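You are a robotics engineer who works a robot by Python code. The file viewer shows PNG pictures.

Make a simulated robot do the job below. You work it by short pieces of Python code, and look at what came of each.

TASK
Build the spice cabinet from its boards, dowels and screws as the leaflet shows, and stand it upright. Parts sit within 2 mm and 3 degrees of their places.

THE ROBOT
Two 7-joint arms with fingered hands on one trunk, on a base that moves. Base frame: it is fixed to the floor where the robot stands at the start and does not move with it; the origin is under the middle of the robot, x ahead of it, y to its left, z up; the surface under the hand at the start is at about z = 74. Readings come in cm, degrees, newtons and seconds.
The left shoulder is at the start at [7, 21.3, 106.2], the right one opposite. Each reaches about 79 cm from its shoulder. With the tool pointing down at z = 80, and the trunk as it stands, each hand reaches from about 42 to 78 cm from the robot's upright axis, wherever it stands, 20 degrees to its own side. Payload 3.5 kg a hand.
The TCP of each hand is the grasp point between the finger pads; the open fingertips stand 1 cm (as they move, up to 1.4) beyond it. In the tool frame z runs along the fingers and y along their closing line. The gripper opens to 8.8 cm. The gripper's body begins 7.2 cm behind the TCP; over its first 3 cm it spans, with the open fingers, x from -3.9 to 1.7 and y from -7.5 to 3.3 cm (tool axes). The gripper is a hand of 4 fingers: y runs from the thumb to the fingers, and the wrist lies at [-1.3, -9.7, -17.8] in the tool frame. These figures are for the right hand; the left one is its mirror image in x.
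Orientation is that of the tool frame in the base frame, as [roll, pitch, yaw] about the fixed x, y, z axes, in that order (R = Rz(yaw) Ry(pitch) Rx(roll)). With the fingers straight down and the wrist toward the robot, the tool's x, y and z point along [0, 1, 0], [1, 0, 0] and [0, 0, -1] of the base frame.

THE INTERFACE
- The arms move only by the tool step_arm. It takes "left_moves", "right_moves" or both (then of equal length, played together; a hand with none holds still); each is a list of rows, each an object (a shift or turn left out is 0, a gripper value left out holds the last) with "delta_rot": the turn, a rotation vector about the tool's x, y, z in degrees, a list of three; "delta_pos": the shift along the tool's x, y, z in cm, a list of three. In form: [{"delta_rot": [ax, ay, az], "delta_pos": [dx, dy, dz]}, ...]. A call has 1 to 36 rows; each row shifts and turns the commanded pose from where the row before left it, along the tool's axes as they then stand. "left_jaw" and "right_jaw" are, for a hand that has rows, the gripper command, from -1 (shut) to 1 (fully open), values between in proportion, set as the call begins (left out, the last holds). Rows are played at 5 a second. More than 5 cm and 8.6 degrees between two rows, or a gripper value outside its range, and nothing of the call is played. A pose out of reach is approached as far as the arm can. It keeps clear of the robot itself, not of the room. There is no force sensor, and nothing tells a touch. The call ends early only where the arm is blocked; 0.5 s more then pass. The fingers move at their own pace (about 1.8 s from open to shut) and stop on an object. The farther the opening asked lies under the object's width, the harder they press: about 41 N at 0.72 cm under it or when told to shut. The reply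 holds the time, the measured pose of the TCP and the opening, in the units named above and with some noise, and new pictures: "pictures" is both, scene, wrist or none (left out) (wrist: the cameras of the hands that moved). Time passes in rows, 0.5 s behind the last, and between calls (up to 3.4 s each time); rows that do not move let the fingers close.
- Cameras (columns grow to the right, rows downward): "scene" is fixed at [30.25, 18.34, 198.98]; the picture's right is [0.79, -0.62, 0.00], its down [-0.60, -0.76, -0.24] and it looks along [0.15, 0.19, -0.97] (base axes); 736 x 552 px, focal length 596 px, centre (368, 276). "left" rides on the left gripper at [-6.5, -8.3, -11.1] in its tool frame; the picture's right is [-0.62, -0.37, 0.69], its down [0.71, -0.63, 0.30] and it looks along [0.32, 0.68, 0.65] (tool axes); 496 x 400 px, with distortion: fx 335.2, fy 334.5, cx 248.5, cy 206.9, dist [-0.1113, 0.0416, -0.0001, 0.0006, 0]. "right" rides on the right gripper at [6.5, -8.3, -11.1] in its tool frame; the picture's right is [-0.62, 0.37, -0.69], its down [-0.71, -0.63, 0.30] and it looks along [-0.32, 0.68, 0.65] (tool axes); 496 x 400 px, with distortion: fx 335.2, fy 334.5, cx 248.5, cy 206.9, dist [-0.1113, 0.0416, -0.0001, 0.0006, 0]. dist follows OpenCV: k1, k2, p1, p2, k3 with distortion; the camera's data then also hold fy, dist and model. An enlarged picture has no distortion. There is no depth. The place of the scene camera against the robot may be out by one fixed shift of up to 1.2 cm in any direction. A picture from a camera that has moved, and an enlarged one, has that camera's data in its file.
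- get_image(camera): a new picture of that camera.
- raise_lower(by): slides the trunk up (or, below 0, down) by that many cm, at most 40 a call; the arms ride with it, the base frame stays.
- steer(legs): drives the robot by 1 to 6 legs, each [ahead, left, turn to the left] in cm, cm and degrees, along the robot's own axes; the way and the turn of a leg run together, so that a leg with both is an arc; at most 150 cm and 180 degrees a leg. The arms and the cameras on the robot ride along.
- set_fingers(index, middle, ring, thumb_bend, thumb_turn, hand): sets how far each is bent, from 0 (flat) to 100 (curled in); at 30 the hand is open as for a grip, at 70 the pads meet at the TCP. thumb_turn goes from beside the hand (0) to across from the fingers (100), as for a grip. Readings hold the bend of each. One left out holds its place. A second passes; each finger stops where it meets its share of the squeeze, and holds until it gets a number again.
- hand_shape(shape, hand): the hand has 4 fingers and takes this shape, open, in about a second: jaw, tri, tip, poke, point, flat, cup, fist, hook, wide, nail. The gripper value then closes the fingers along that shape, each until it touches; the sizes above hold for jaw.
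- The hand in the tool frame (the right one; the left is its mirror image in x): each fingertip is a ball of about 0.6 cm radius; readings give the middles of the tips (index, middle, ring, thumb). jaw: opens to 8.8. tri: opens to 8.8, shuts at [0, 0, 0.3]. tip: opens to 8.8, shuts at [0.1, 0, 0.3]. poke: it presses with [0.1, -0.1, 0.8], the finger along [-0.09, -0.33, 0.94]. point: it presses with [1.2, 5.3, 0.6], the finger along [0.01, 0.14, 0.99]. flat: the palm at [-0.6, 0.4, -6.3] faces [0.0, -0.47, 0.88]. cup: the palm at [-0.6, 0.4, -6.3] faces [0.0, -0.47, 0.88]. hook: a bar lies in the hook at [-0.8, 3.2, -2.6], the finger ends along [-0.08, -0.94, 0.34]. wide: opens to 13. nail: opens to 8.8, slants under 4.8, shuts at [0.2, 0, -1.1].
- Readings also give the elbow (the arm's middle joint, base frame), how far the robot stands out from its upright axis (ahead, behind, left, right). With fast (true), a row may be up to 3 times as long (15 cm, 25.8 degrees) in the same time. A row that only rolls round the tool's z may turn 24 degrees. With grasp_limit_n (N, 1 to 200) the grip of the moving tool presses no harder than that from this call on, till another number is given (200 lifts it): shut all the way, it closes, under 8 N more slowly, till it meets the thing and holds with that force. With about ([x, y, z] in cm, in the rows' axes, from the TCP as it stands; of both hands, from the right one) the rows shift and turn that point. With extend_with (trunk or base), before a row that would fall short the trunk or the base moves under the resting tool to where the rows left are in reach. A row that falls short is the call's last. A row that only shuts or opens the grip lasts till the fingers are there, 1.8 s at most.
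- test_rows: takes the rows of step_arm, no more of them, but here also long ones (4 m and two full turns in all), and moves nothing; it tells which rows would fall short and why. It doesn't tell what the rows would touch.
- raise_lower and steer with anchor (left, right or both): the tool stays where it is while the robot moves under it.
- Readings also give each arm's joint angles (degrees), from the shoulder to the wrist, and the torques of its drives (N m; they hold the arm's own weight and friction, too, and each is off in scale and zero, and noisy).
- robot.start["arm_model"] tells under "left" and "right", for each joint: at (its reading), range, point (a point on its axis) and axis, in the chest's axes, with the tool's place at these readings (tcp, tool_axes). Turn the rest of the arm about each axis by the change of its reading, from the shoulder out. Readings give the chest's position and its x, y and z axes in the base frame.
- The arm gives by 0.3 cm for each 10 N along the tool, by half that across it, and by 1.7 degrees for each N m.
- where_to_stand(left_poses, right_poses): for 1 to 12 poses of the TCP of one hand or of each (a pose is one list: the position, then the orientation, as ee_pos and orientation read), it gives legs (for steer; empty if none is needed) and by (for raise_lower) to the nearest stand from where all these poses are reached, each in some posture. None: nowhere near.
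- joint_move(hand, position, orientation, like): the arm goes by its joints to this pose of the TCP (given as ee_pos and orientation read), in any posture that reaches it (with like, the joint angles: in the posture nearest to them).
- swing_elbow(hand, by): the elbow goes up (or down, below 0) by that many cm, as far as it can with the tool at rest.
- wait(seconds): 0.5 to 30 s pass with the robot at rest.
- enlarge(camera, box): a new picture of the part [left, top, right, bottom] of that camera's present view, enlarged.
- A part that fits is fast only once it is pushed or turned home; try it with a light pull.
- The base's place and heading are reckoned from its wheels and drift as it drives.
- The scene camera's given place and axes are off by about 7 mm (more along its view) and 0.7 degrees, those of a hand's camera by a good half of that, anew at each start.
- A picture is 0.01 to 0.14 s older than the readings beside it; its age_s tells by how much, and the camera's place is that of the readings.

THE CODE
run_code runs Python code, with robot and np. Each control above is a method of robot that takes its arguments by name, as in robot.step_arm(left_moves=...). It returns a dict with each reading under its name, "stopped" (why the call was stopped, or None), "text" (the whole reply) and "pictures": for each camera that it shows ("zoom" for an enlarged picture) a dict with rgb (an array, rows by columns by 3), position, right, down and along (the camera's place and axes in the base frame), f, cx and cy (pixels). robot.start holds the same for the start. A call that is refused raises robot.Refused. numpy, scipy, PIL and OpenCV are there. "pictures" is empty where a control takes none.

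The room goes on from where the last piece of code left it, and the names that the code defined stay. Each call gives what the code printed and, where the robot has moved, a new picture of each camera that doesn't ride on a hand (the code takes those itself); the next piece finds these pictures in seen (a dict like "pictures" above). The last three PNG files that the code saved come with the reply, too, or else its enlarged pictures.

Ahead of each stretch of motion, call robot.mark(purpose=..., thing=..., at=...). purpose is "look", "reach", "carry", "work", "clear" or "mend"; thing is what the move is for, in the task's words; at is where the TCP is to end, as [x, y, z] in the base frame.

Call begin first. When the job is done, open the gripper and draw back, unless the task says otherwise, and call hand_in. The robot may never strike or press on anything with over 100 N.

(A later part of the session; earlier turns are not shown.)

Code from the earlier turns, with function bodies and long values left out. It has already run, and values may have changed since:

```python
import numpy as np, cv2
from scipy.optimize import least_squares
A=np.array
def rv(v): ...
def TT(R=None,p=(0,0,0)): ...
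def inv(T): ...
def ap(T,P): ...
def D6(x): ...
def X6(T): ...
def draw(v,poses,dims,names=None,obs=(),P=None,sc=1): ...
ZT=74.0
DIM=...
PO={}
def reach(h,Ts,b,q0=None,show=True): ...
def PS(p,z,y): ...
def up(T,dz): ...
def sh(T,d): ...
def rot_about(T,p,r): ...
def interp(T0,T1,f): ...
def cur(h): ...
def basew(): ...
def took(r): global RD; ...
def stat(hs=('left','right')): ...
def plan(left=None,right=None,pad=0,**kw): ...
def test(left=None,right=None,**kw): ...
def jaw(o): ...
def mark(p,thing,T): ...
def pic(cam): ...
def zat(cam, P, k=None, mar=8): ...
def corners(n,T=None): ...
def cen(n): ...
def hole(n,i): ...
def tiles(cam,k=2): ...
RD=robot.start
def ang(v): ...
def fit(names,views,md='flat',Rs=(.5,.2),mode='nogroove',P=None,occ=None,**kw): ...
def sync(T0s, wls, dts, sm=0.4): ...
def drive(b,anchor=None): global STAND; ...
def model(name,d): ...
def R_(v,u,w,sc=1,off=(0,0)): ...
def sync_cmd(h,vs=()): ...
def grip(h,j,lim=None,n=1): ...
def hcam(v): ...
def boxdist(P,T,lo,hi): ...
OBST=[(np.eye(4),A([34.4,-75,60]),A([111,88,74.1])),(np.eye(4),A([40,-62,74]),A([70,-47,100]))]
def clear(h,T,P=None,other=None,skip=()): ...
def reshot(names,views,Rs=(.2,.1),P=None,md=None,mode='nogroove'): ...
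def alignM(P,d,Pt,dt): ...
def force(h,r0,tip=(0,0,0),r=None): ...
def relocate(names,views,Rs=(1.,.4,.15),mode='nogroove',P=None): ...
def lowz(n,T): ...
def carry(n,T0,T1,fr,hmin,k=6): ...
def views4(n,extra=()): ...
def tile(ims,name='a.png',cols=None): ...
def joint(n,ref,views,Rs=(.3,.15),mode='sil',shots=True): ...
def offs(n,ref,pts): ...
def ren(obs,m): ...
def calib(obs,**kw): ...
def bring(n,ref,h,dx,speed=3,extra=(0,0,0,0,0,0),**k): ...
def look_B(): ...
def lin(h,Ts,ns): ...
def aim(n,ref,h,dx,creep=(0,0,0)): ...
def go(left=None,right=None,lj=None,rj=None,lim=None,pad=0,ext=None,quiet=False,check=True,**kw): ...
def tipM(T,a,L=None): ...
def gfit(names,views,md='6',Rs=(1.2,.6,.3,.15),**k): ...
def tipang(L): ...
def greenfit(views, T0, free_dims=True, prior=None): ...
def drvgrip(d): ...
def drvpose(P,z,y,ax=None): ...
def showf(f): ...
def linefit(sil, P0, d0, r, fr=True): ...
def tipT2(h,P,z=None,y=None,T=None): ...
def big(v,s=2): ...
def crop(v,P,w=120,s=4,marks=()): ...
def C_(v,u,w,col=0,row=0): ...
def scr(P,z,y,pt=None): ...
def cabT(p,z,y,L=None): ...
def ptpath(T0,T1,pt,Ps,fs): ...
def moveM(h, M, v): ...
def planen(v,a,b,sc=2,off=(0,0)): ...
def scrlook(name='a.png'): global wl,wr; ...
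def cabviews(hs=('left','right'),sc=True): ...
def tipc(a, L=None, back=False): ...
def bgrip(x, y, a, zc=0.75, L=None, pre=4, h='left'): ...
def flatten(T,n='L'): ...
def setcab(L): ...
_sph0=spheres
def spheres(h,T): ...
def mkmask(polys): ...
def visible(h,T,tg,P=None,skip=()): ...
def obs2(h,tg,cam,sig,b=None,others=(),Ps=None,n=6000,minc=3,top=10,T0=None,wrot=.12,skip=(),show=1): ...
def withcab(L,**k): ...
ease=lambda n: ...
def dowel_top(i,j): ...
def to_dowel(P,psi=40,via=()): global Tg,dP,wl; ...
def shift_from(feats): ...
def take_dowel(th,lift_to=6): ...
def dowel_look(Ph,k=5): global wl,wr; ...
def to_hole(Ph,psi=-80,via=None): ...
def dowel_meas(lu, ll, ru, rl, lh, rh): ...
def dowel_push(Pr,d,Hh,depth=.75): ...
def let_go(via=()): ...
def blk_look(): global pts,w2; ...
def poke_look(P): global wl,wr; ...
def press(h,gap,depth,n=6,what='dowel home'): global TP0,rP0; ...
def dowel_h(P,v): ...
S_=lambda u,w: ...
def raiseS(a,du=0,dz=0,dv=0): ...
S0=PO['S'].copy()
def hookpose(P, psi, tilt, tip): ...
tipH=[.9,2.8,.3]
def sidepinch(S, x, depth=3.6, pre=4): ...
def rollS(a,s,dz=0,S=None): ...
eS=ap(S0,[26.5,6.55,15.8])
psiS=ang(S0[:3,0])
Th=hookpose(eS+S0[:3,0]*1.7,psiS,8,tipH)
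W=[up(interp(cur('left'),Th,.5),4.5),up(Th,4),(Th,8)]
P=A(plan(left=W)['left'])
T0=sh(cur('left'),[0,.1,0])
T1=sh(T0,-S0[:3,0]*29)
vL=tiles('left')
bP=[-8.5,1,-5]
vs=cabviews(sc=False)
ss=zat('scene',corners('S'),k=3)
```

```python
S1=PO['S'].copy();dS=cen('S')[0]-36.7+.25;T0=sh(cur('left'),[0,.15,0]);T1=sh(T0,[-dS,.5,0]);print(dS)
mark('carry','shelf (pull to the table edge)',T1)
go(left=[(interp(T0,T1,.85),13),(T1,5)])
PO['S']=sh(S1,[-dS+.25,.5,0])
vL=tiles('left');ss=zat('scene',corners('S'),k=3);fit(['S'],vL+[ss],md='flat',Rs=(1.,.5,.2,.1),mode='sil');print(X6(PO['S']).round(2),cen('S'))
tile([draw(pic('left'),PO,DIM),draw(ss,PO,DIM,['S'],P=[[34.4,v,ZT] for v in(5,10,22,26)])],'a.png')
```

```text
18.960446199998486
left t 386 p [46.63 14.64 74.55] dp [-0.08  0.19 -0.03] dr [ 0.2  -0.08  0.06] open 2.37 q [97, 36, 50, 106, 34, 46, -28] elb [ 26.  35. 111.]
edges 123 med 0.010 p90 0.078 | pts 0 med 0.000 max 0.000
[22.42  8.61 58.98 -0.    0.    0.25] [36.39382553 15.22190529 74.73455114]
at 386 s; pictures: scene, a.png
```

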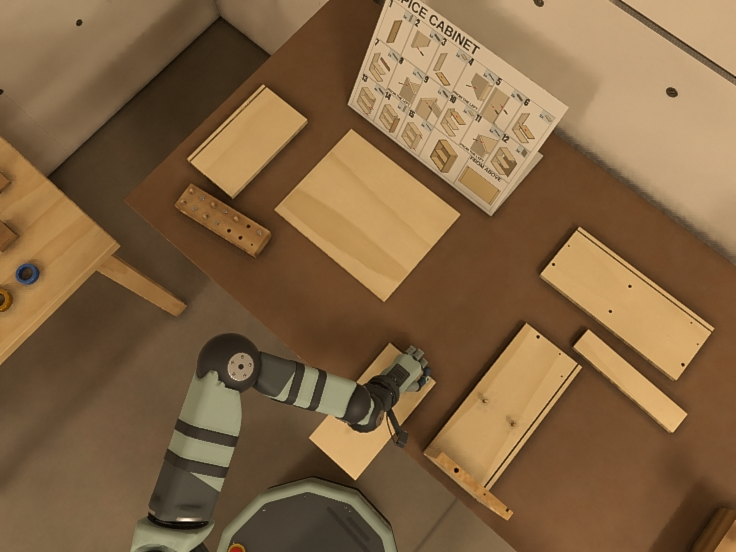

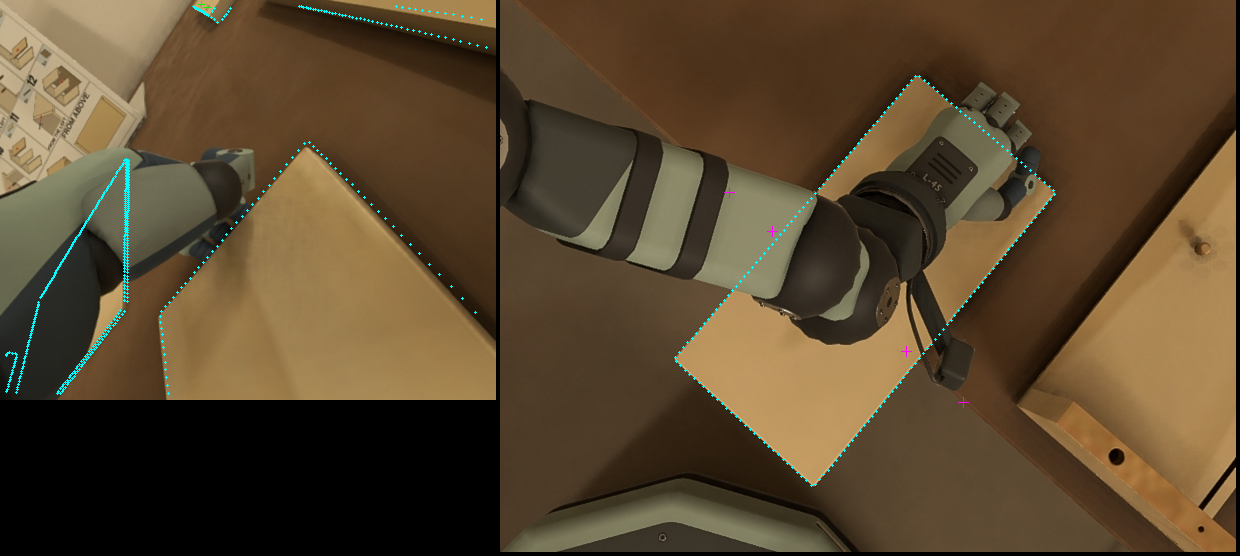

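```python
Sov=PO['S'].copy();G3=sidepinch(Sov,1.5+7.5);T0=cur('left');print(G3[:3,3])
mark('reach','shelf (overhanging edge)',G3)
go(left=[(sh(T0,[.7,0,.5]),6),sh(T0,[1,1.5,6])],quiet=True)
took(robot.hand_shape(shape='jaw',hand='left'))
T1=cur('left');Gpre=sh(G3,[0,7,0])
W=[TT(interp(T1,Gpre,.45)[:3,:3],[40,23,84]),TT(interp(T1,Gpre,.9)[:3,:3],[31,27,81]),(sh(Gpre,[-.3,1,0]),12),(Gpre,8)]
P=A(plan(left=W)['left']);print([round(clear('left',T),1) for T in P[::2]])
go(left=P,lj=jaw(4.5))
vL=tiles('left');ss=zat('scene',corners('S'),k=3);fit(['S'],[ss],md='flat',Rs=(.3,.1),mode='sil');reshot(['S','L','B'],vL,mode='sil');print(cen('S'))
Hh=hcam(vL[0]);print(ap(inv(PO['S'])@Hh,A(RD['left_fingertips'])).round(2),ap(Hh,A(RD['left_fingertips'])).round(2))
tile([draw(pic('left'),PO,DIM),draw(ss,PO,DIM,['S'],P=[[34.4,v,ZT] for v in(5,10,22,26,30,35)])],'a.png')
```

```text
[31.38271315 17.74999798 74.73455114]
[np.float64(3.9), np.float64(5.0), np.float64(4.7), np.float64(5.0), np.float64(5.4), np.float64(3.8), np.float64(2.2), np.float64(1.0), np.float64(1.1), np.float64(1.2), np.float64(1.1)]
left t 393 p [31.42 24.94 74.7 ] dp [ 0.04  0.19 -0.03] dr [ 0.1   0.1  -0.07] open 4.47 q [82, 75, 51, 93, 17, -43, 30] elb [ 11.  49. 107.]
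edges 123 med 0.011 p90 0.029 | pts 0 med 0.000 max 0.000
edges 129 med 0.009 p90 0.024 | pts 0 med 0.000 max 0.000
[36.38753219 15.21855703 74.73455114]
[[ 9.83 15.86 12.9 ]
 [ 8.27 15.9  13.01]
 [ 6.94 16.28 12.78]
 [ 8.97 15.93 18.76]] [[32.18 24.51 71.89]
 [30.62 24.54 72.  ]
 [29.29 24.92 71.77]
 [31.32 24.58 77.74]]
at 393 s; pictures: scene, a.png
```

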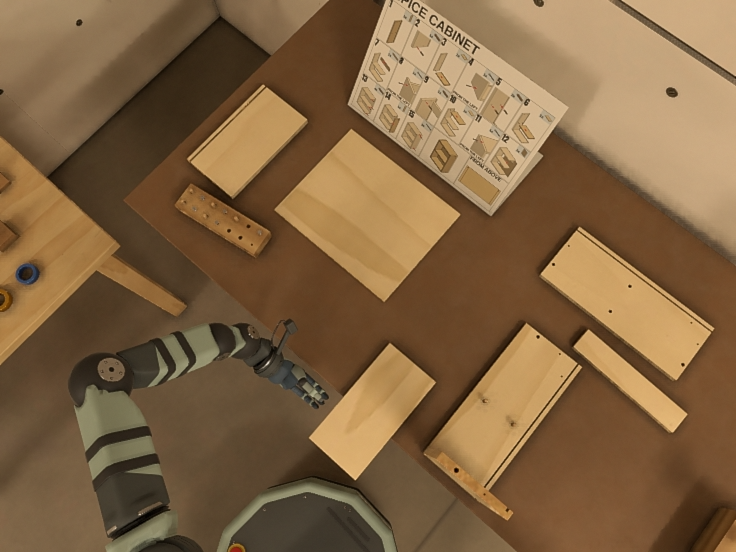

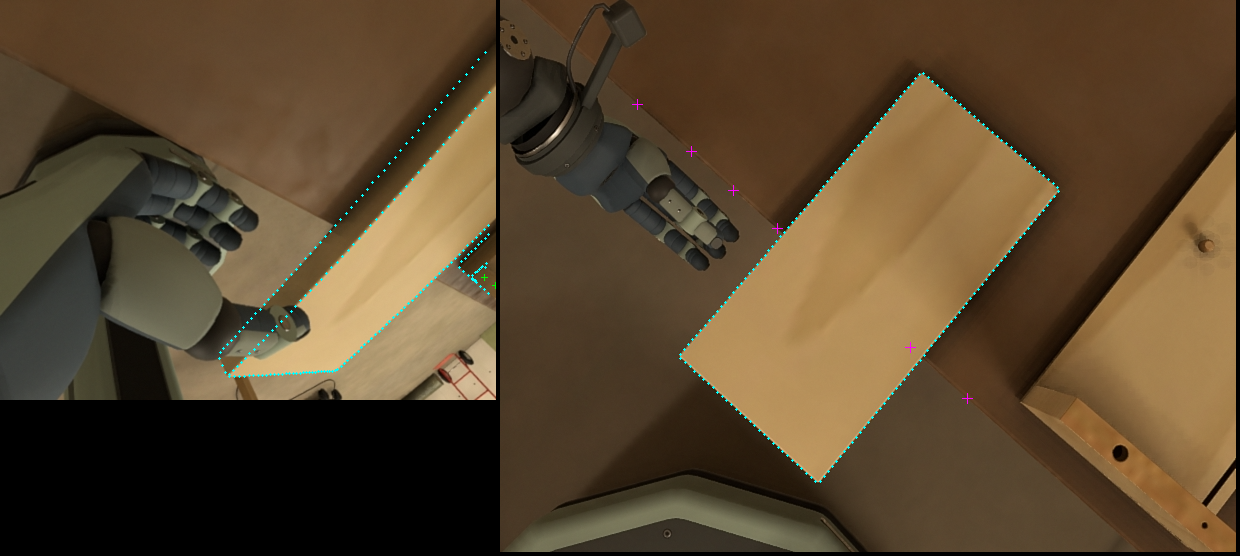

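```python
T0=cur('left');T1=sh(T0,[.35,-7.15,-.08]);r0=RD
go(left=[(T1,9)],quiet=True);grip('left',-1,200,n=7)
vL=tiles('left');ss=zat('scene',corners('S'),k=3);fit(['S'],vL+[ss],md='6',Rs=(.4,.2,.1),mode='sil');print(corners('S').round(2)[::2],force('left',r0))
Hh=hcam(vL[0]);print(ap(inv(PO['S'])@Hh,A(RD['left_fingertips'])).round(2),X6(inv(sidepinch(PO['S'],9.3,pre=0))@Hh).round(2))
tile([draw(pic('left'),PO,DIM),draw(ss,PO,DIM,['S'])],'a.png')
```

```text
left open 0.4 [[-0.45, 0.83, 0.37], [0.58, 0.82, 0.39], [2.42, 0.72, 0.06], [-0.08, -1.32, 0.29]] [67.0, 68.0, 69.0, 64.0, 100.0]
edges 170 med 0.011 p90 0.040 | pts 0 med 0.000 max 0.000
[[23.93  9.01 74.07]
 [23.88 21.31 74.02]
 [48.93  9.13 73.64]
 [48.87 21.43 73.59]] [-0.3 -0.3  2.3]
[[ 9.78  8.89 14.86]
 [ 8.76  8.87 14.77]
 [ 6.92  9.19 14.71]
 [ 9.22  8.95 16.97]] [ 0.04  0.1  -0.15 -0.56 -0.06  5.11]
at 398 s; pictures: scene, a.png
```

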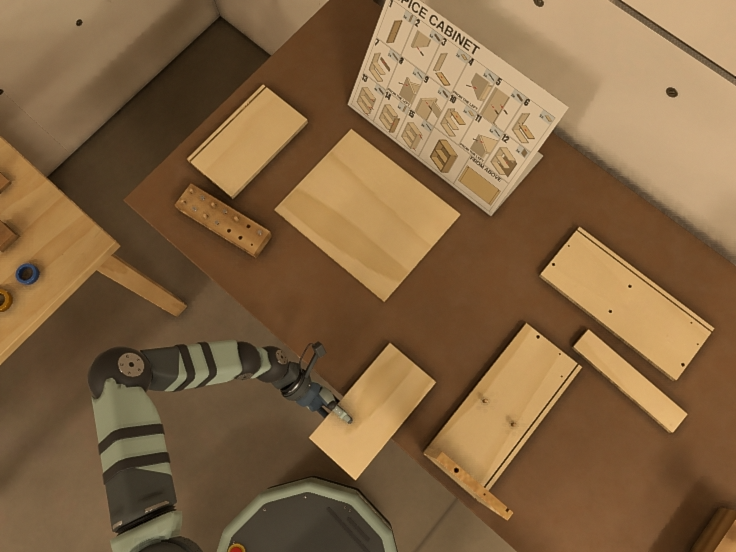

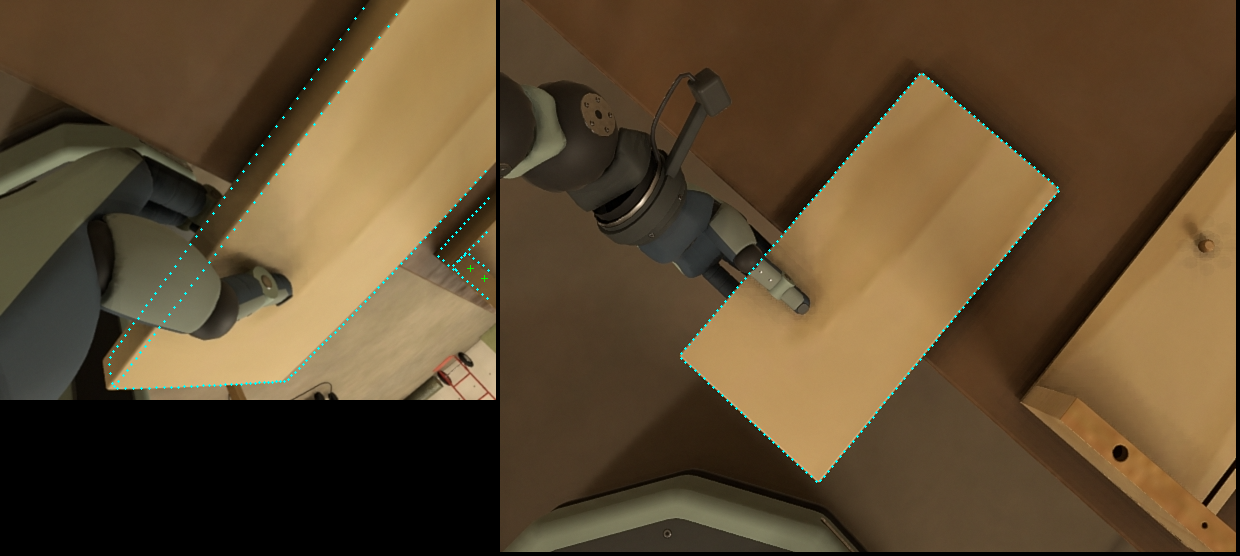

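```python
Sov=flatten(PO['S'],'S');PO['S']=Sov.copy();GS=inv(Sov)@cur('left')
LV=PO['L'].copy();SF=LV@TT(np.diag([1,-1,-1.]),[0,13.1,31.5])
def boardclear(n,T,skip=(),k=7):
    m=model(n,DIM);g=np.stack(np.meshgrid(*[np.linspace(a,b,k if b-a>2 else 2) for a,b in zip(m['lo'],m['hi'])]),-1).reshape(-1,3);P=ap(T,g)
    d=[boxdist(P,*o).min() for o in OBST]+[boxdist(P,PO[k_],model(k_,DIM)['lo'],model(k_,DIM)['hi']).min() for k_ in PO if k_!=n and k_ not in skip]
    return float(min(d))
dv=cen('S')[1]-ap(SF,[14,6.55,15.75])[1];du=lambda u:u-ap(SF,[14,6.55,15.75])[0]
Ss=[rollS(a,s) for a,s in((10,12.3),(28,14),(50,16))]+[rot_about(sh(SF,[du(28.5),dv,-5.5]),[28.5,15,78],[0,18,0]),sh(SF,[du(31),dv,3.5]),sh(SF,[du(45),dv-2,5]),sh(SF,[0,6,5]),up(SF,4)]
P=A(sync([cur('left')],[[S@GS for S in Ss]],[.6,.6,.7,.8,.8,.9,.8,.7])[0])
print(len(P));print([round(boardclear('S',T@inv(GS)),1) for T in P]);print([round(clear('left',T,skip=('S',)),1) for T in P]);test(left=P)
```

```text
32
[0.0, 0.0, 0.0, 0.0, 0.1, 0.6, 1.0, 1.0, 0.8, 0.8, 1.9, 2.7, 4.5, 5.4, 6.0, 5.9, 4.9, 4.6, 4.8, 5.3, 5.6, 5.8, 6.2, 5.7, 5.0, 5.0, 5.0, 4.8, 4.6, 4.3, 4.1, 4.0]
[np.float64(0.9), np.float64(1.2), np.float64(1.6), np.float64(1.7), np.float64(1.8), np.float64(1.7), np.float64(1.5), np.float64(1.2), np.float64(0.7), np.float64(0.3), np.float64(-0.0), np.float64(-0.3), np.float64(-0.5), np.float64(-0.7), np.float64(0.5), np.float64(2.9), np.float64(5.4), np.float64(7.5), np.float64(8.7), np.float64(8.6), np.float64(7.7), np.float64(6.8), np.float64(6.7), np.float64(6.8), np.float64(6.8), np.float64(6.8), np.float64(6.8), np.float64(6.7), np.float64(6.4), np.float64(6.1), np.float64(5.9), np.float64(5.8)]
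32 rows: every row is in reach
left fingertips at the last pose, as now bent (base frame): [[52.5, 7.3, 87.9], [52.5, 7.5, 86.8], [52.5, 7.7, 85.0], [50.4, 7.1, 87.4]]
at 398 s; pictures: scene
```

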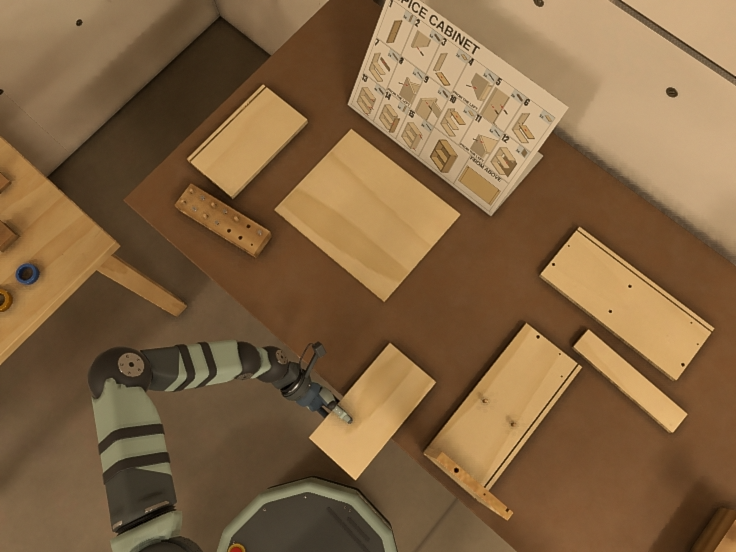

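```python
Ss=[rollS(a,s) for a,s in((10,12.3),(28,14.2),(50,16.8))]+[rot_about(sh(SF,[du(27),dv,-5.5]),[27,15,78],[0,18,0]),sh(SF,[du(29.5),dv,3.5]),sh(SF,[du(45),dv-2,5]),sh(SF,[0,6,5]),up(SF,4.3)]
P=A(sync([cur('left')],[[S@GS for S in Ss]],[.6,.6,.7,.8,.8,.9,.8,.7])[0]);print(min(clear('left',T,skip=('S',)) for T in P))
mark('carry','shelf',SF@GS)
go(left=P)
PO['S']=up(SF,4.3)
def bviews(n,ref='L',hs=('left','right')):
    vs=[]
    if 'left' in hs: vs+=tiles('left')
    if 'right' in hs: vs+=tiles('right')+[zat('right',corners(n))]
    return vs+[zat('scene',np.vstack([corners(n),corners(ref)]))]
vs=bviews('S')
tile([draw(pic('left'),PO,DIM,['S','L','B']),draw(vs[-2],PO,DIM,['S','L','B']),draw(vs[-1],PO,DIM,['S','L','B'])],'a.png');print(RD['left_fingertips'])
```

```text
0.5713447957209885
left t 405 p [52.26 -1.66 87.76] dp [-0.12  0.04  0.05] dr [-0.05  0.2  -0.03] open 0.28 q [67, 35, 71, 76, -37, -7, -14] elb [24. 34. 99.]
[[-0.52, 1.06, 0.52], [0.87, 0.55, 0.25], [2.35, -0.09, -0.21], [-0.73, -1.1, 0.14]]
at 405 s; pictures: scene, a.png
```

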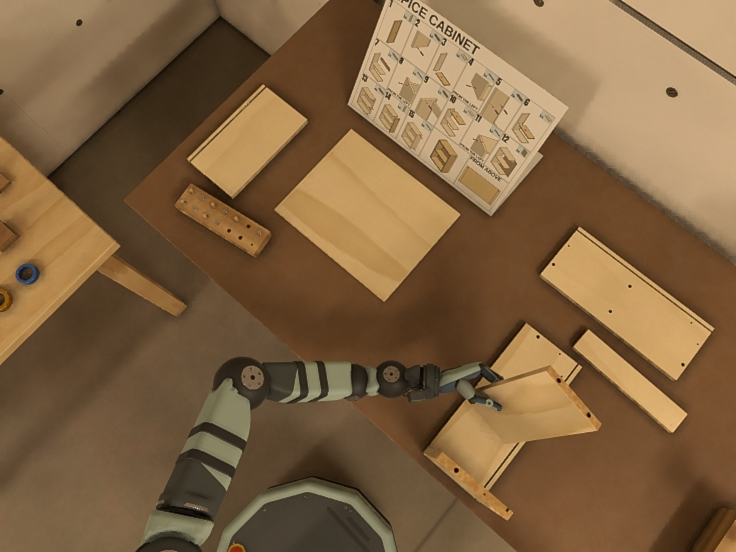

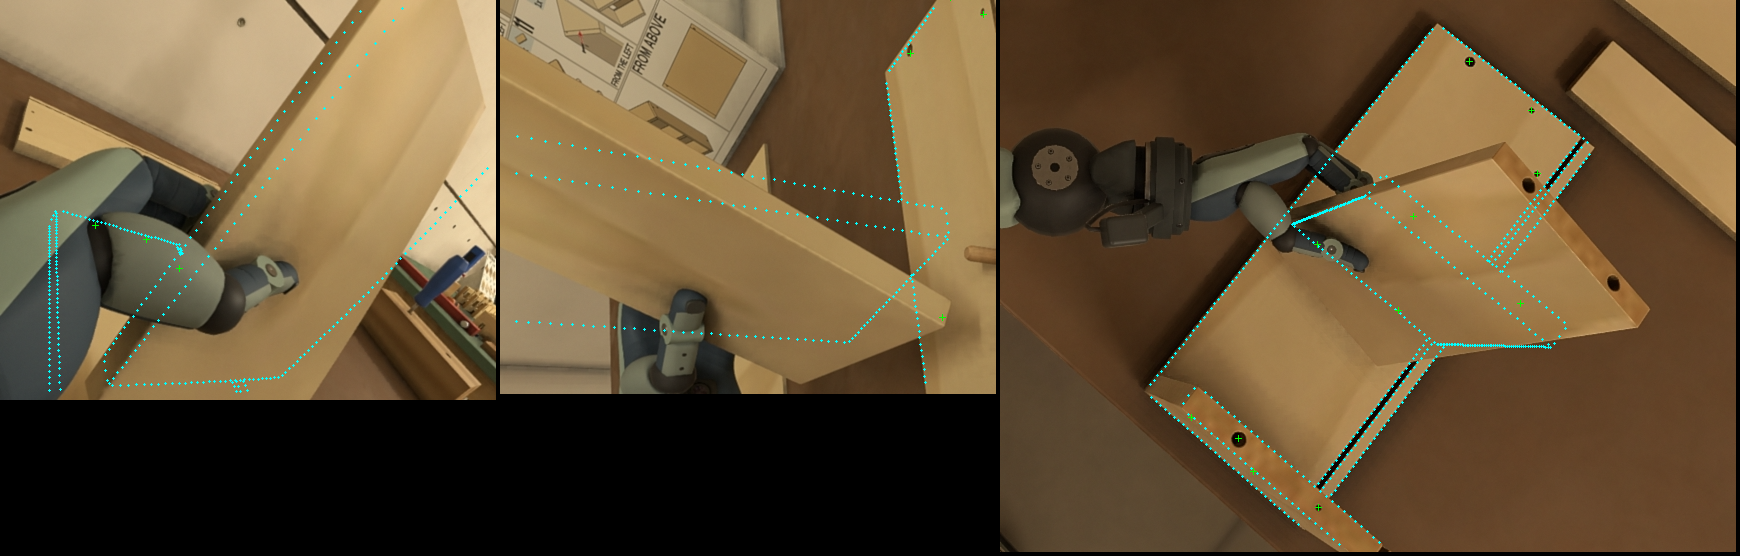

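```python
Hh=hcam(vs[0]);PO['S']=Hh@TT(rv([3,0,-19]))@inv(GS)
ws=vs[-1];wr=vs[-2]
def corner_fit(n,obs):
    # obs: (ray, point in board frame)
    T0=PO[n];c=cen(n)
    def mk_(x): return TT(None,c)@D6(x)@TT(None,-c)@T0
    s=least_squares(lambda x:np.concatenate([np.cross(ap(mk_(x),p)-o,d) for (o,d),p in obs]+[x*.001]),np.zeros(6));PO[n]=mk_(s.x);print('corner res',np.abs(s.fun).max().round(2))
corner_fit('S',[(R_(ws,505,143),[26.5,12.7,15]),(R_(ws,491,158),[26.5,12.7,16.5]),(R_(ws,649,310),[26.5,.4,15]),(R_(ws,637,326),[26.5,.4,16.5]),(R_(wr,450,301),[1.5,.4,15]),(R_(wr,444,326),[1.5,.4,16.5]),(R_(wr,301,383),[1.5,12.7,16.5])])
fit(['S'],vs,md='6',Rs=(.5,.25,.1),mode='sil')
print(X6(inv(SF)@PO['S']).round(2),corners('S').round(2),X6(inv(sidepinch(PO['S'],9.3,pre=0))@Hh).round(2))
tile([draw(pic('left'),PO,DIM,['S']),draw(vs[-2],PO,DIM,['S']),draw(vs[-1],PO,DIM,['S'])],'a.png')
```

```text
corner res 0.11
edges 371 med 0.018 p90 0.097 | pts 1 med 0.001 max 0.123
[ -1.51   1.45   5.15  -5.72  19.43 -12.62] [[ 49.42  -8.31  79.04]
 [ 48.01  -8.24  79.55]
 [ 50.94   3.65  81.46]
 [ 49.53   3.72  81.97]
 [ 57.45 -13.99 102.02]
 [ 56.04 -13.92 102.53]
 [ 58.97  -2.03 104.45]
 [ 57.56  -1.96 104.96]] [ 4.200e-01  8.000e-02  2.000e-02 -6.070e+00 -1.251e+01  2.324e+01]
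at 405 s; pictures: a.png
```

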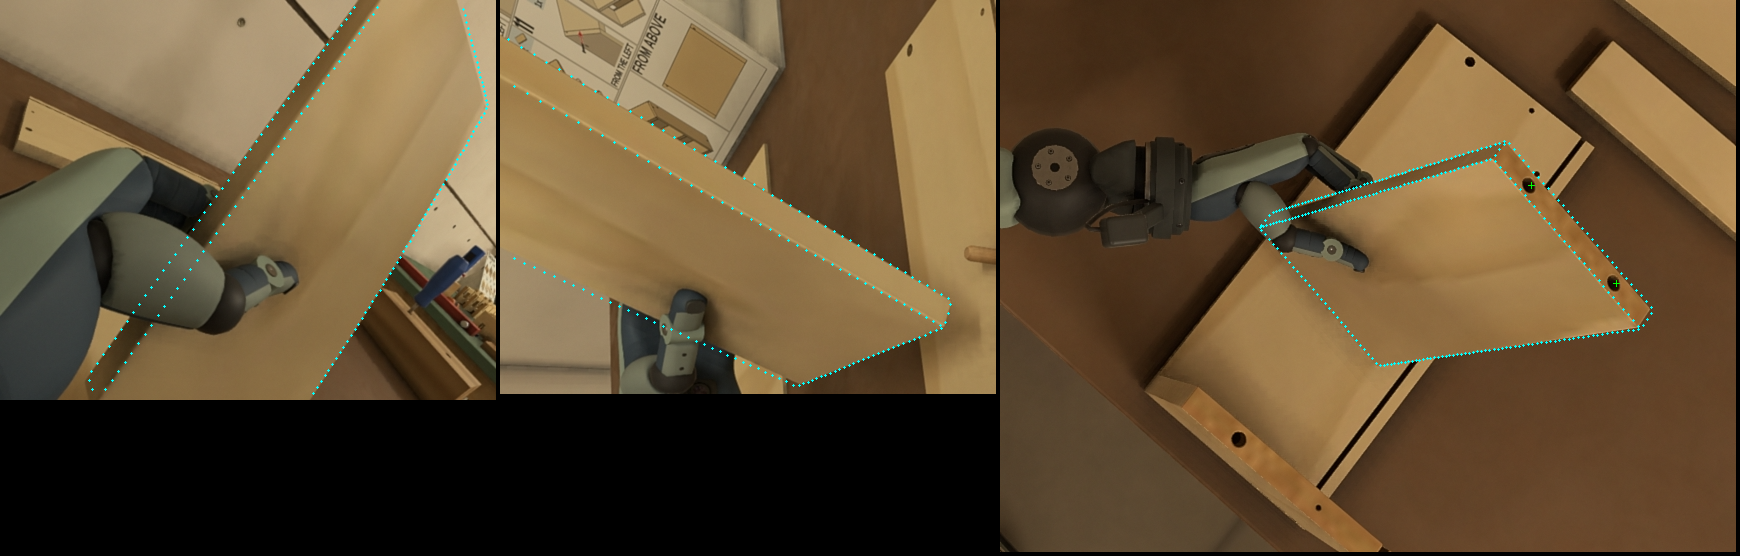

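```python
GSn=inv(PO['S'])@Hh;Hc=cur('left')@inv(Hh)   # command = cur @ inv(Hh) @ wanted
cmdS=lambda T:cur('left')@inv(Hh)@T
SS=sh(SF,LV[:3,2]*-5.3)    # standing place
cb=ap(SS,[1.5,.4,15.75]);nS=LV[:3,2]
St=rot_about(SS,cb,nS*12.5);print(corners('S',St).round(1)[::2])
GA=up(St,1.2)@GSn;GB=St@GSn
Gflat=SS@GSn;GC=TT(rv(nS*7)@GB[:3,:3],Gflat[:3,3]+[0,0,-.15])
print([ap(G,[1.3,-9.7,-17.8]).round(1) for G in(Hh,GA,GB,GC)],[round(clear('left',G,skip=('S',)),1) for G in(GA,GB,GC)])
Gm=up(interp(Hh,GA,.5),1.2)
P=A(sync([cur('left')],[[cmdS(G) for G in(Gm,GA,GB,GC)]],[.7,.7,.5,.9])[0])
print([round(boardclear('S',Hh@inv(cur('left'))@T@inv(GSn)),1) for T in P[:10]]);test(left=P)
dow=[hole('L',2),hole('L',3)];print([round(min(boxdist(d[None]+[0,0,2],Hh@inv(cur('left'))@T@inv(GSn),model('S',DIM)['lo'],model('S',DIM)['hi']).min() for d in dow),1) for T in P[:10]])
```

```text
[[ 47.8 -10.3  75.5]
 [ 47.7   1.7  78.1]
 [ 47.9 -15.7  99.9]
 [ 47.8  -3.7 102.6]]
[array([42.5, 16.2, 85.8]), array([37.5, 13.6, 80.4]), array([37.5, 13.6, 79.2]), array([37.5, 16. , 79.5])] [np.float64(0.8), np.float64(-0.4), np.float64(-0.1)]
[3.5, 3.5, 3.4, 3.4, 3.0, 2.4, 1.8, 1.2, 0.7, 0.2]
16 rows: every row is in reach
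left fingertips at the last pose, as now bent (base frame): [[47.4, 6.1, 83.5], [47.4, 6.6, 82.0], [47.3, 7.2, 80.6], [45.4, 6.1, 82.8]]
[np.float64(3.4), np.float64(3.5), np.float64(3.7), np.float64(3.9), np.float64(4.0), np.float64(4.1), np.float64(4.3), np.float64(4.5), np.float64(4.6), np.float64(4.6)]
at 405 s; pictures: scene
```

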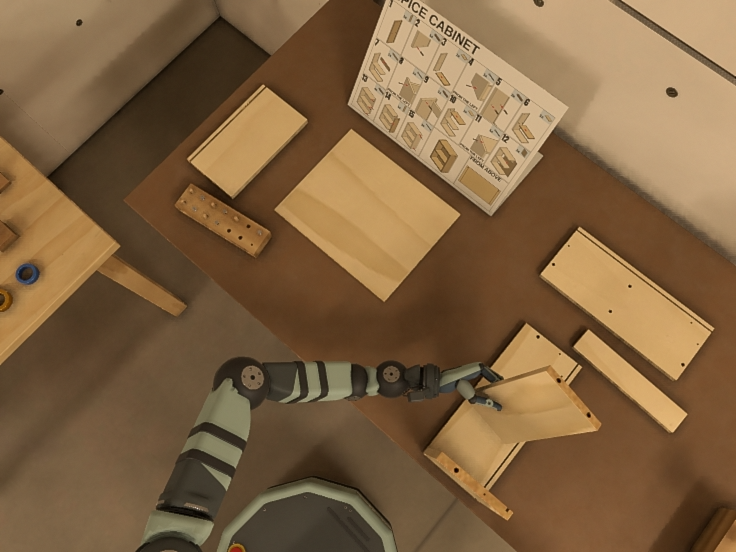

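```python
mark('mend','shelf (stand it up to grip it anew)',GC)
GA2=sh(GA,[0,.4,0])
go(left=A(sync([cur('left')],[[cmdS(G) for G in(Gm,GA2)]],[.8,.8])[0]))
PO['S']=GA2@inv(GSn)
def Sfit(Rs=(.8,.4,.2,.1),n='S'):
    global vs,Hh
    vs=bviews(n);reshot(['L','B'],vs[4:9],mode='sil');fit([n],vs,md='6',Rs=Rs,mode='sil',fshots=(vs[0]['shot'],)) if False else fit([n],vs,md='6',Rs=Rs,mode='sil');Hh=hcam(vs[0])
    tile([draw(pic('left'),PO,DIM,[n]),draw(vs[-2],PO,DIM,[n,'L']),draw(vs[-1],PO,DIM,[n,'L'])],'a.png')
Sfit();print(X6(inv(SS)@PO['S']).round(2),corners('S').round(2)[:4],X6(inv(sidepinch(PO['S'],9.3,pre=0))@Hh).round(2),RD['left_fingertips'])
```

```text
left t 407 p [47.1  -3.18 85.63] dp [-0.14  0.07 -0.07] dr [-0.04  0.2   0.17] open 0.25 q [57, 30, 68, 74, -58, -8, -35] elb [23. 32. 95.]
edges 616 med 0.006 p90 0.025 | pts 3 med 0.006 max 0.021
edges 405 med 0.022 p90 0.074 | pts 2 med 0.002 max 0.014
[  0.9    0.89   0.02  -0.11   0.02 -13.68] [[47.81 -9.77 76.45]
 [46.31 -9.79 76.45]
 [47.71  2.18 79.36]
 [46.21  2.16 79.36]] [ 1.000e-01  2.000e-02  3.000e-02 -6.720e+00 -1.373e+01  2.324e+01] [[-0.52, 1.06, 0.52], [0.88, 0.48, 0.3], [2.22, 0.0, -0.34], [-0.73, -1.1, 0.14]]
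at 407 s; pictures: scene, a.png
```

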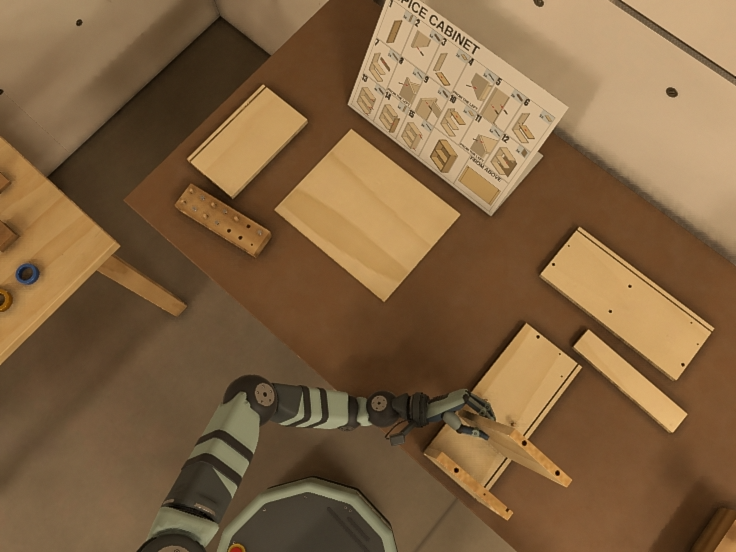

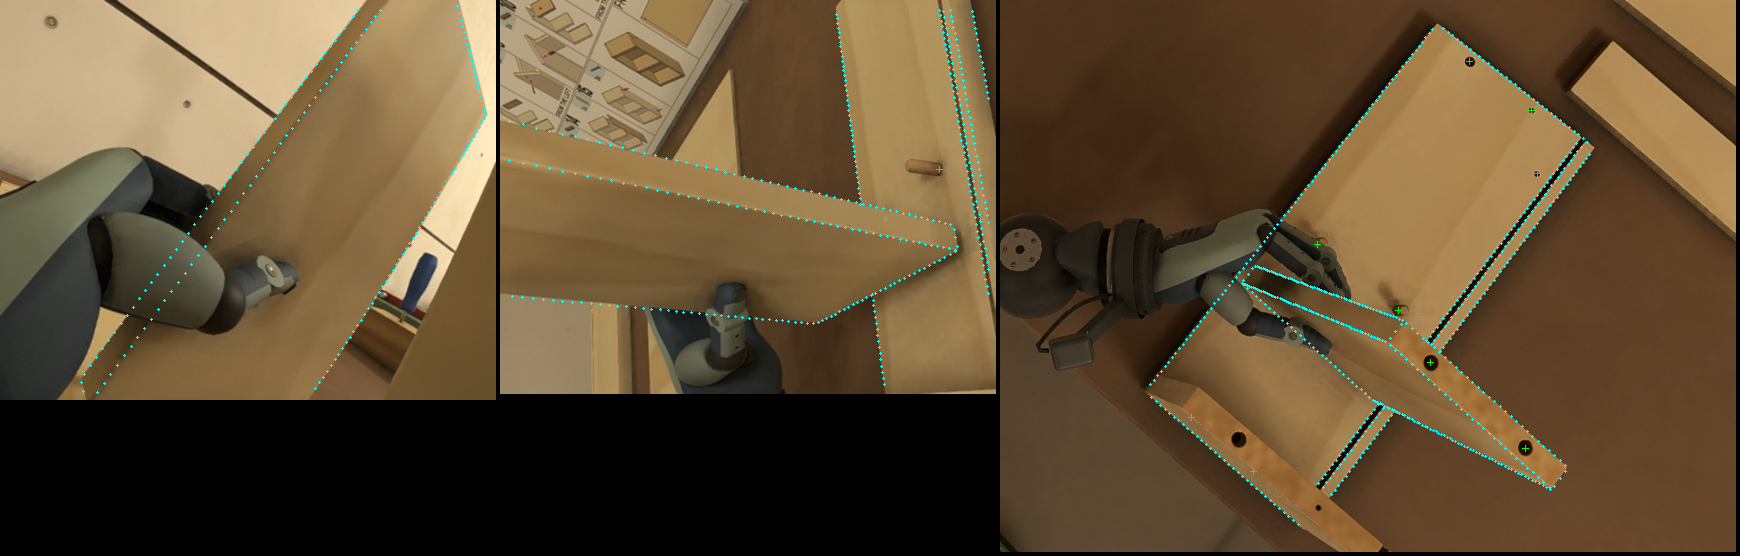

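```python
GSn=inv(PO['S'])@Hh;S_now=PO['S'].copy()
dz=75.485-corners('S')[:2,2].mean();St=up(S_now,dz);cb=ap(St,[1.5,.4,15.75])
Sfl=alignM(cb,St[:3,0],cb,A([0,0,1.]))@St
GB=St@GSn;Gflat=Sfl@GSn;GC=TT(rv(nS*5)@GB[:3,:3],Gflat[:3,3]+[0,0,-.2])
Sh=interp(St,Sfl,.5);Sh=sh(Sh,cb-ap(Sh,[1.5,.4,15.75]));GH=TT(interp(GB,GC,.5)[:3,:3],(Sh@GSn)[:3,3]+[0,0,-.1])
r0=RD
go(left=lin('left',[cmdS(G) for G in(GB,GH,GC)],[3,3,3]))
PO['S']=Sfl;Sfit();print(force('left',r0));print(X6(inv(Sfl)@PO['S']).round(2),corners('S').round(2)[:4],X6(inv(sidepinch(PO['S'],9.3,pre=0))@Hh).round(2),RD['left_fingertips'])
```

```text
left t 409 p [47.13 -1.44 83.7 ] dp [-0.1  -0.28  0.99] dr [-1.08 -0.29 -0.42] open 0.16 q [57, 31, 66, 71, -58, -10, -34] elb [22. 33. 95.]
edges 721 med 0.008 p90 0.030 | pts 3 med 0.009 max 0.018
edges 320 med 0.023 p90 0.076 | pts 2 med 0.007 max 0.037
[-13.1  23.6 -12.7]
[-0.12 -0.15  0.   -1.55 -1.25 -4.62] [[47.79 -9.62 75.08]
 [46.29 -9.59 75.05]
 [48.01  2.63 76.07]
 [46.51  2.66 76.04]] [-1.000e-01 -1.000e-02 -1.000e-01 -4.980e+00 -5.700e-01  2.297e+01] [[-0.64, 0.89, 0.54], [0.91, 0.62, 0.31], [2.35, 0.0, -0.25], [-0.73, -1.1, 0.14]]
at 409 s; pictures: scene, a.png
```

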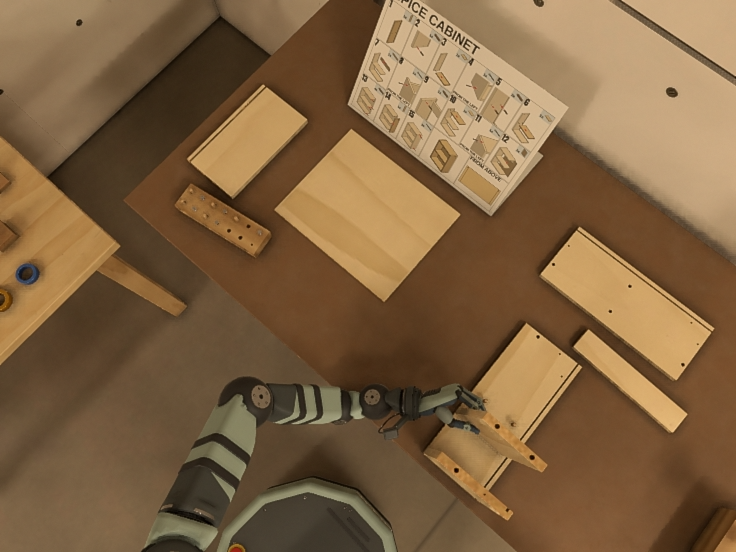

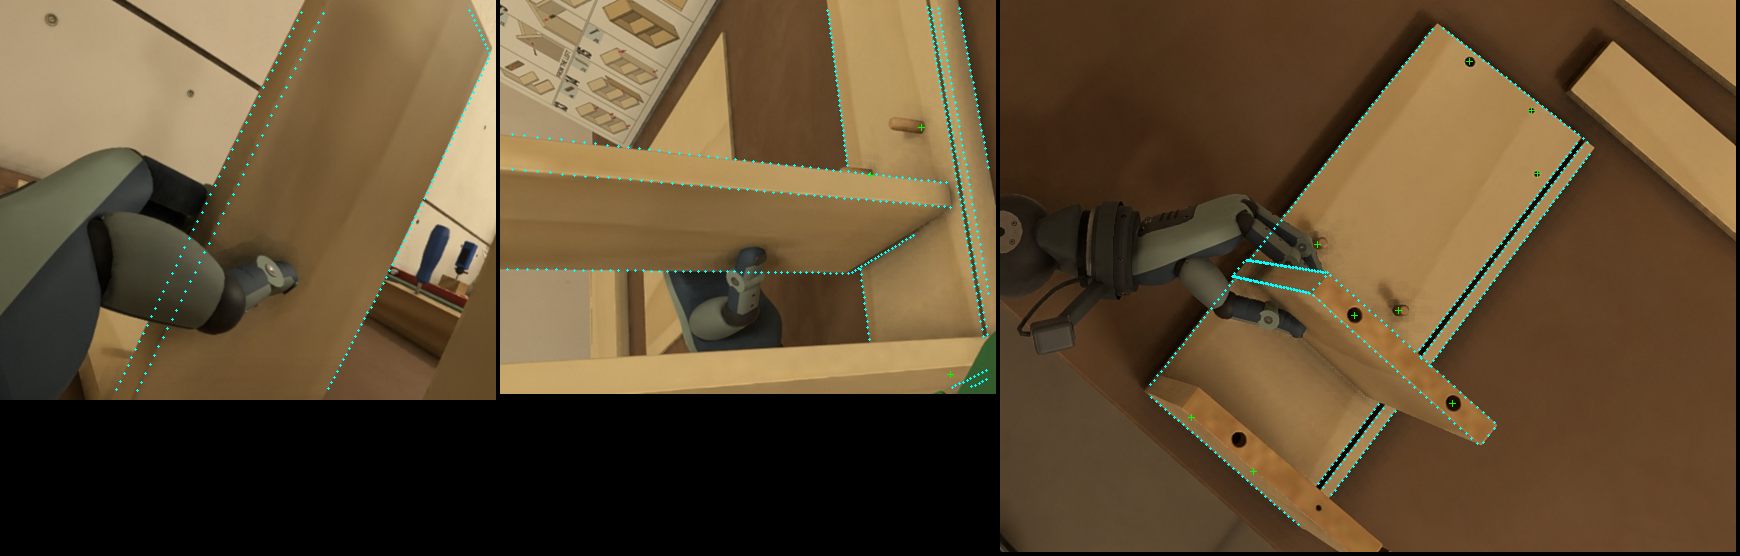

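```python
T0=cur('left');T1=TT(rv(nS*12)@T0[:3,:3],T0[:3,3]+[0,0,.3])
go(left=lin('left',[T1],[4]))
Sfit();print(force('left',r0),ap(Hh,[1.3,-9.7,-17.8]));print(X6(inv(Sfl)@PO['S']).round(2),corners('S').round(2)[:4],X6(inv(sidepinch(PO['S'],9.3,pre=0))@Hh).round(2),RD['left_fingertips'])
```

```text
left t 410 p [47.11 -0.89 83.27] dp [-0.12  0.27  0.26] dr [-0.57  0.25 -0.09] open 0.16 q [66, 37, 61, 84, -46, -3, -43] elb [24. 35. 99.]
edges 709 med 0.008 p90 0.024 | pts 3 med 0.015 max 0.020
edges 270 med 0.022 p90 0.050 | pts 2 med 0.005 max 0.044
[-0.5 -1.4 -5.1] [37.41730303 17.03833944 82.96862861]
[ 0.26 -0.41  0.02 -1.76 -1.14 -0.59] [[47.78 -9.73 75.45]
 [46.28 -9.7  75.42]
 [48.05  2.56 75.58]
 [46.55  2.6  75.55]] [ 0.03 -0.14 -0.19 -1.73 15.68 22.78] [[-0.66, 1.14, 0.54], [0.91, 0.62, 0.31], [2.32, 0.17, -0.21], [-0.73, -1.1, 0.14]]
at 411 s; pictures: scene, a.png
```

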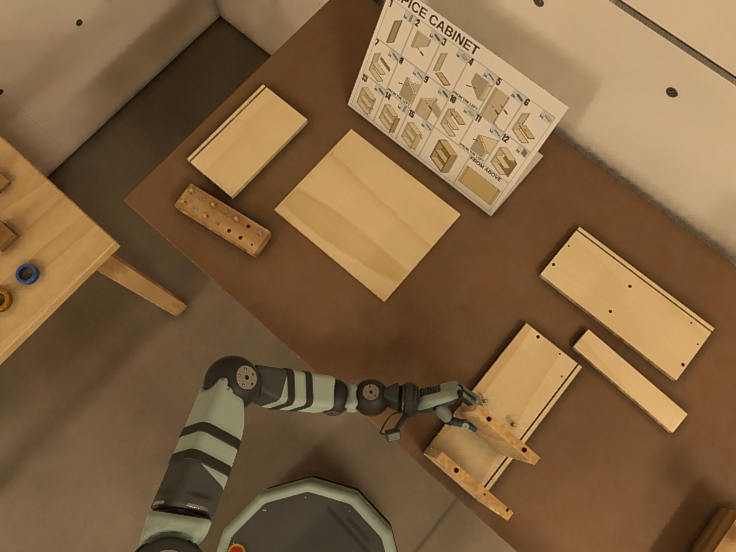

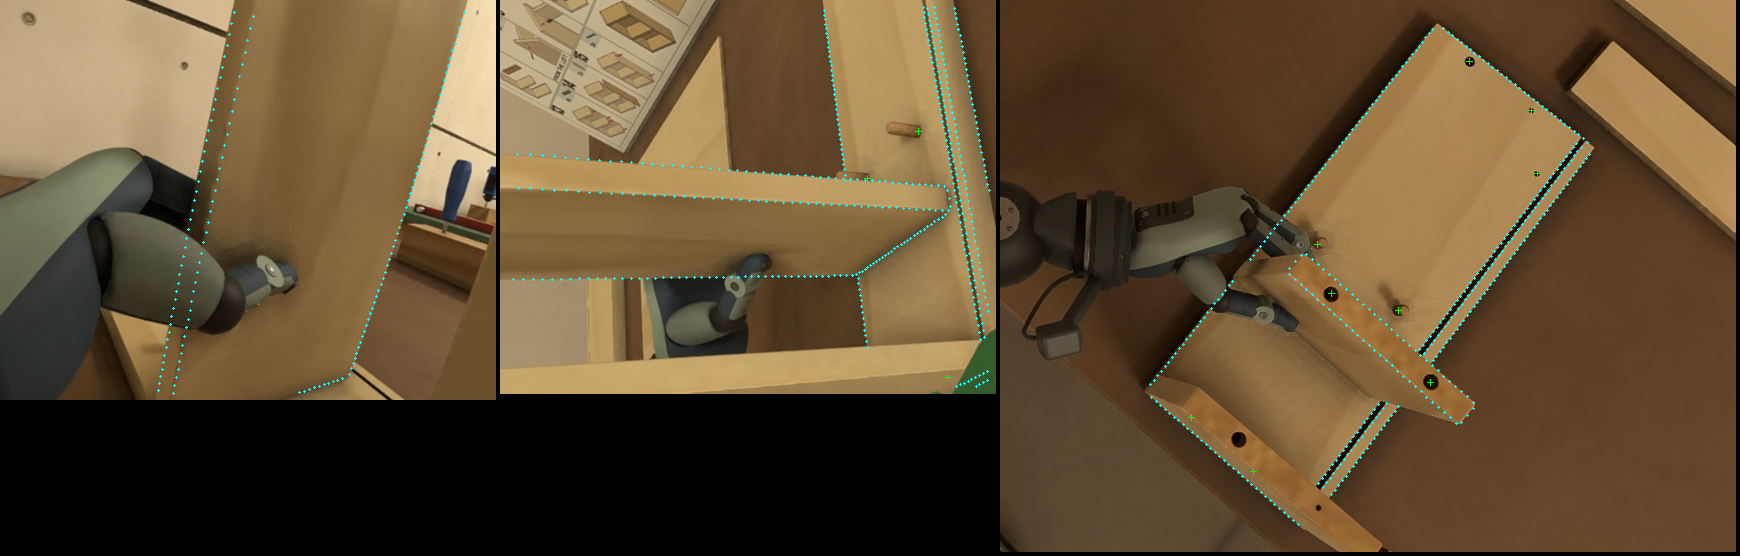

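```python
_sph1=_sph0
def _sph0(h,T):
    P,r=_sph1(h,T);r=r.copy();r[0]=6.;return P,r
Sst=alignM(ap(PO['S'],[1.5,6.55,15.75]),PO['S'][:3,0],ap(PO['S'],[1.5,6.55,15.75]),A([0,0,1.]))@PO['S']
def sgrip(S,x,d,a,pre):  # left hand on a standing board frame S (as sidepinch); d: depth from the +Y edge; a: pitch 0 side .. 90 top
    z=rv([0,0,-a])@A([0,-1,0.]);return S@PS([x,12.7-d,15.75],z,[0,0,-1])@TT(rv([0,0,pre]))
Ws=[sgrip(Sst,*k) for k in((9.6,3.4,18,12),(12,3.3,20,3),(18.5,3.1,28,2),(23.5,2.9,55,3),(23.8,4.4,80,4),(22.9,6.15,90,4.5))]
print([W[:3,3].round(1) for W in Ws],Ws[-1][:3,:3].round(2))
reach('left',Ws,basew(),RD['left_joint angles'])
P=A(sync([cur('left')],[[cmdS(Hh)]+[cmdS(W) for W in Ws]],[.9,.5,.5,.7,.9,.7,.5])[0]);print(min(clear('left',T,skip=('S',)) for T in P));test(left=P)
```

```text
[array([47.2, -0.8, 83.6]), array([47.2, -0.7, 86. ]), array([47.2, -0.5, 92.5]), array([47.2, -0.3, 97.5]), array([47.2, -1.8, 97.8]), array([47.2, -3.6, 96.9])] [[ 0.1   0.99 -0.  ]
 [ 0.99 -0.1  -0.  ]
 [-0.    0.   -1.  ]]
 q [ 73.  40.  59.  90. -34.   0. -33.] err 0.0 mar 50 elb [ 25.  37. 102.] wr [38. 17. 86.]
 q [ 82.  43.  57.  99. -24.   8. -24.] err 0.0 mar 45 elb [ 25.  38. 106.] wr [38. 17. 90.]
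 q [ 99.  46.  58. 108.  -6.  14. -16.] err 0.0 mar 36 elb [ 25.  39. 112.] wr [38. 16. 99.]
 q [117.  37.  66. 109.  35.  13.  -6.] err 0.0 mar 35 elb [ 25.  35. 121.] wr [ 38.  12. 111.]
 q [128.  14.  60.  98.  52.   3.  -2.] err 0.0 mar 32 elb [ 25.  24. 127.] wr [ 38.   3. 115.]
 q [129.   2.  57.  91.  57.  -2.  -3.] err 0.0 mar 25 elb [ 25.  18. 128.] wr [ 38.  -1. 115.]
1.997543431683166
26 rows: every row is in reach
left fingertips at the last pose, as now bent (base frame): [[48.3, 4.0, 96.1], [47.7, 5.4, 96.4], [47.1, 6.8, 96.9], [46.1, 3.7, 96.5]]
at 411 s; pictures: scene
```

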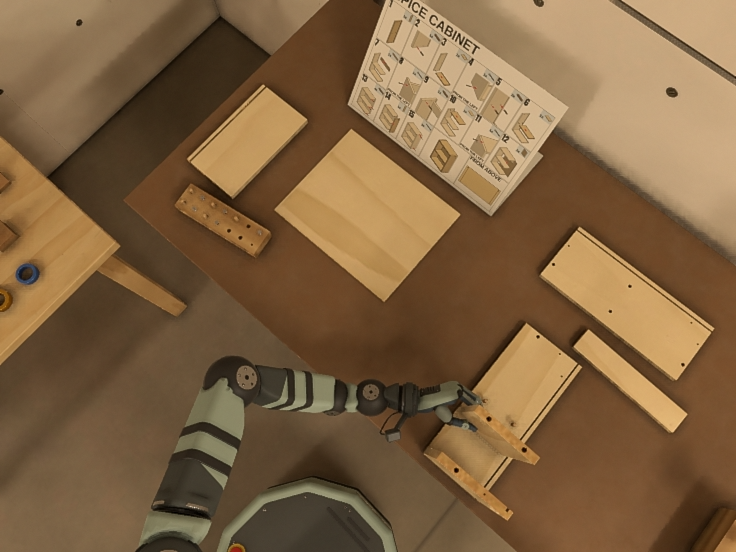

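```python
import inspect
v=pic('scene');a=pic('left');b=pic('right');tile([v,a,b])
stat()
```

```text
left t 410 p [47.11 -0.89 83.27] dp [-0.12  0.27  0.26] dr [-0.57  0.25 -0.09] open 0.16 q [66, 37, 61, 84, -46, -3, -43] elb [24. 35. 99.]
right t 410 p [ 31.43 -35.94  90.02] dp [-0.07  0.08  0.03] dr [0.02 0.01 0.  ] open 2.75 q [98, 91, 60, 96, 20, -50, 3] elb [ -4. -51. 109.]
at 411 s; pictures: a.png
```

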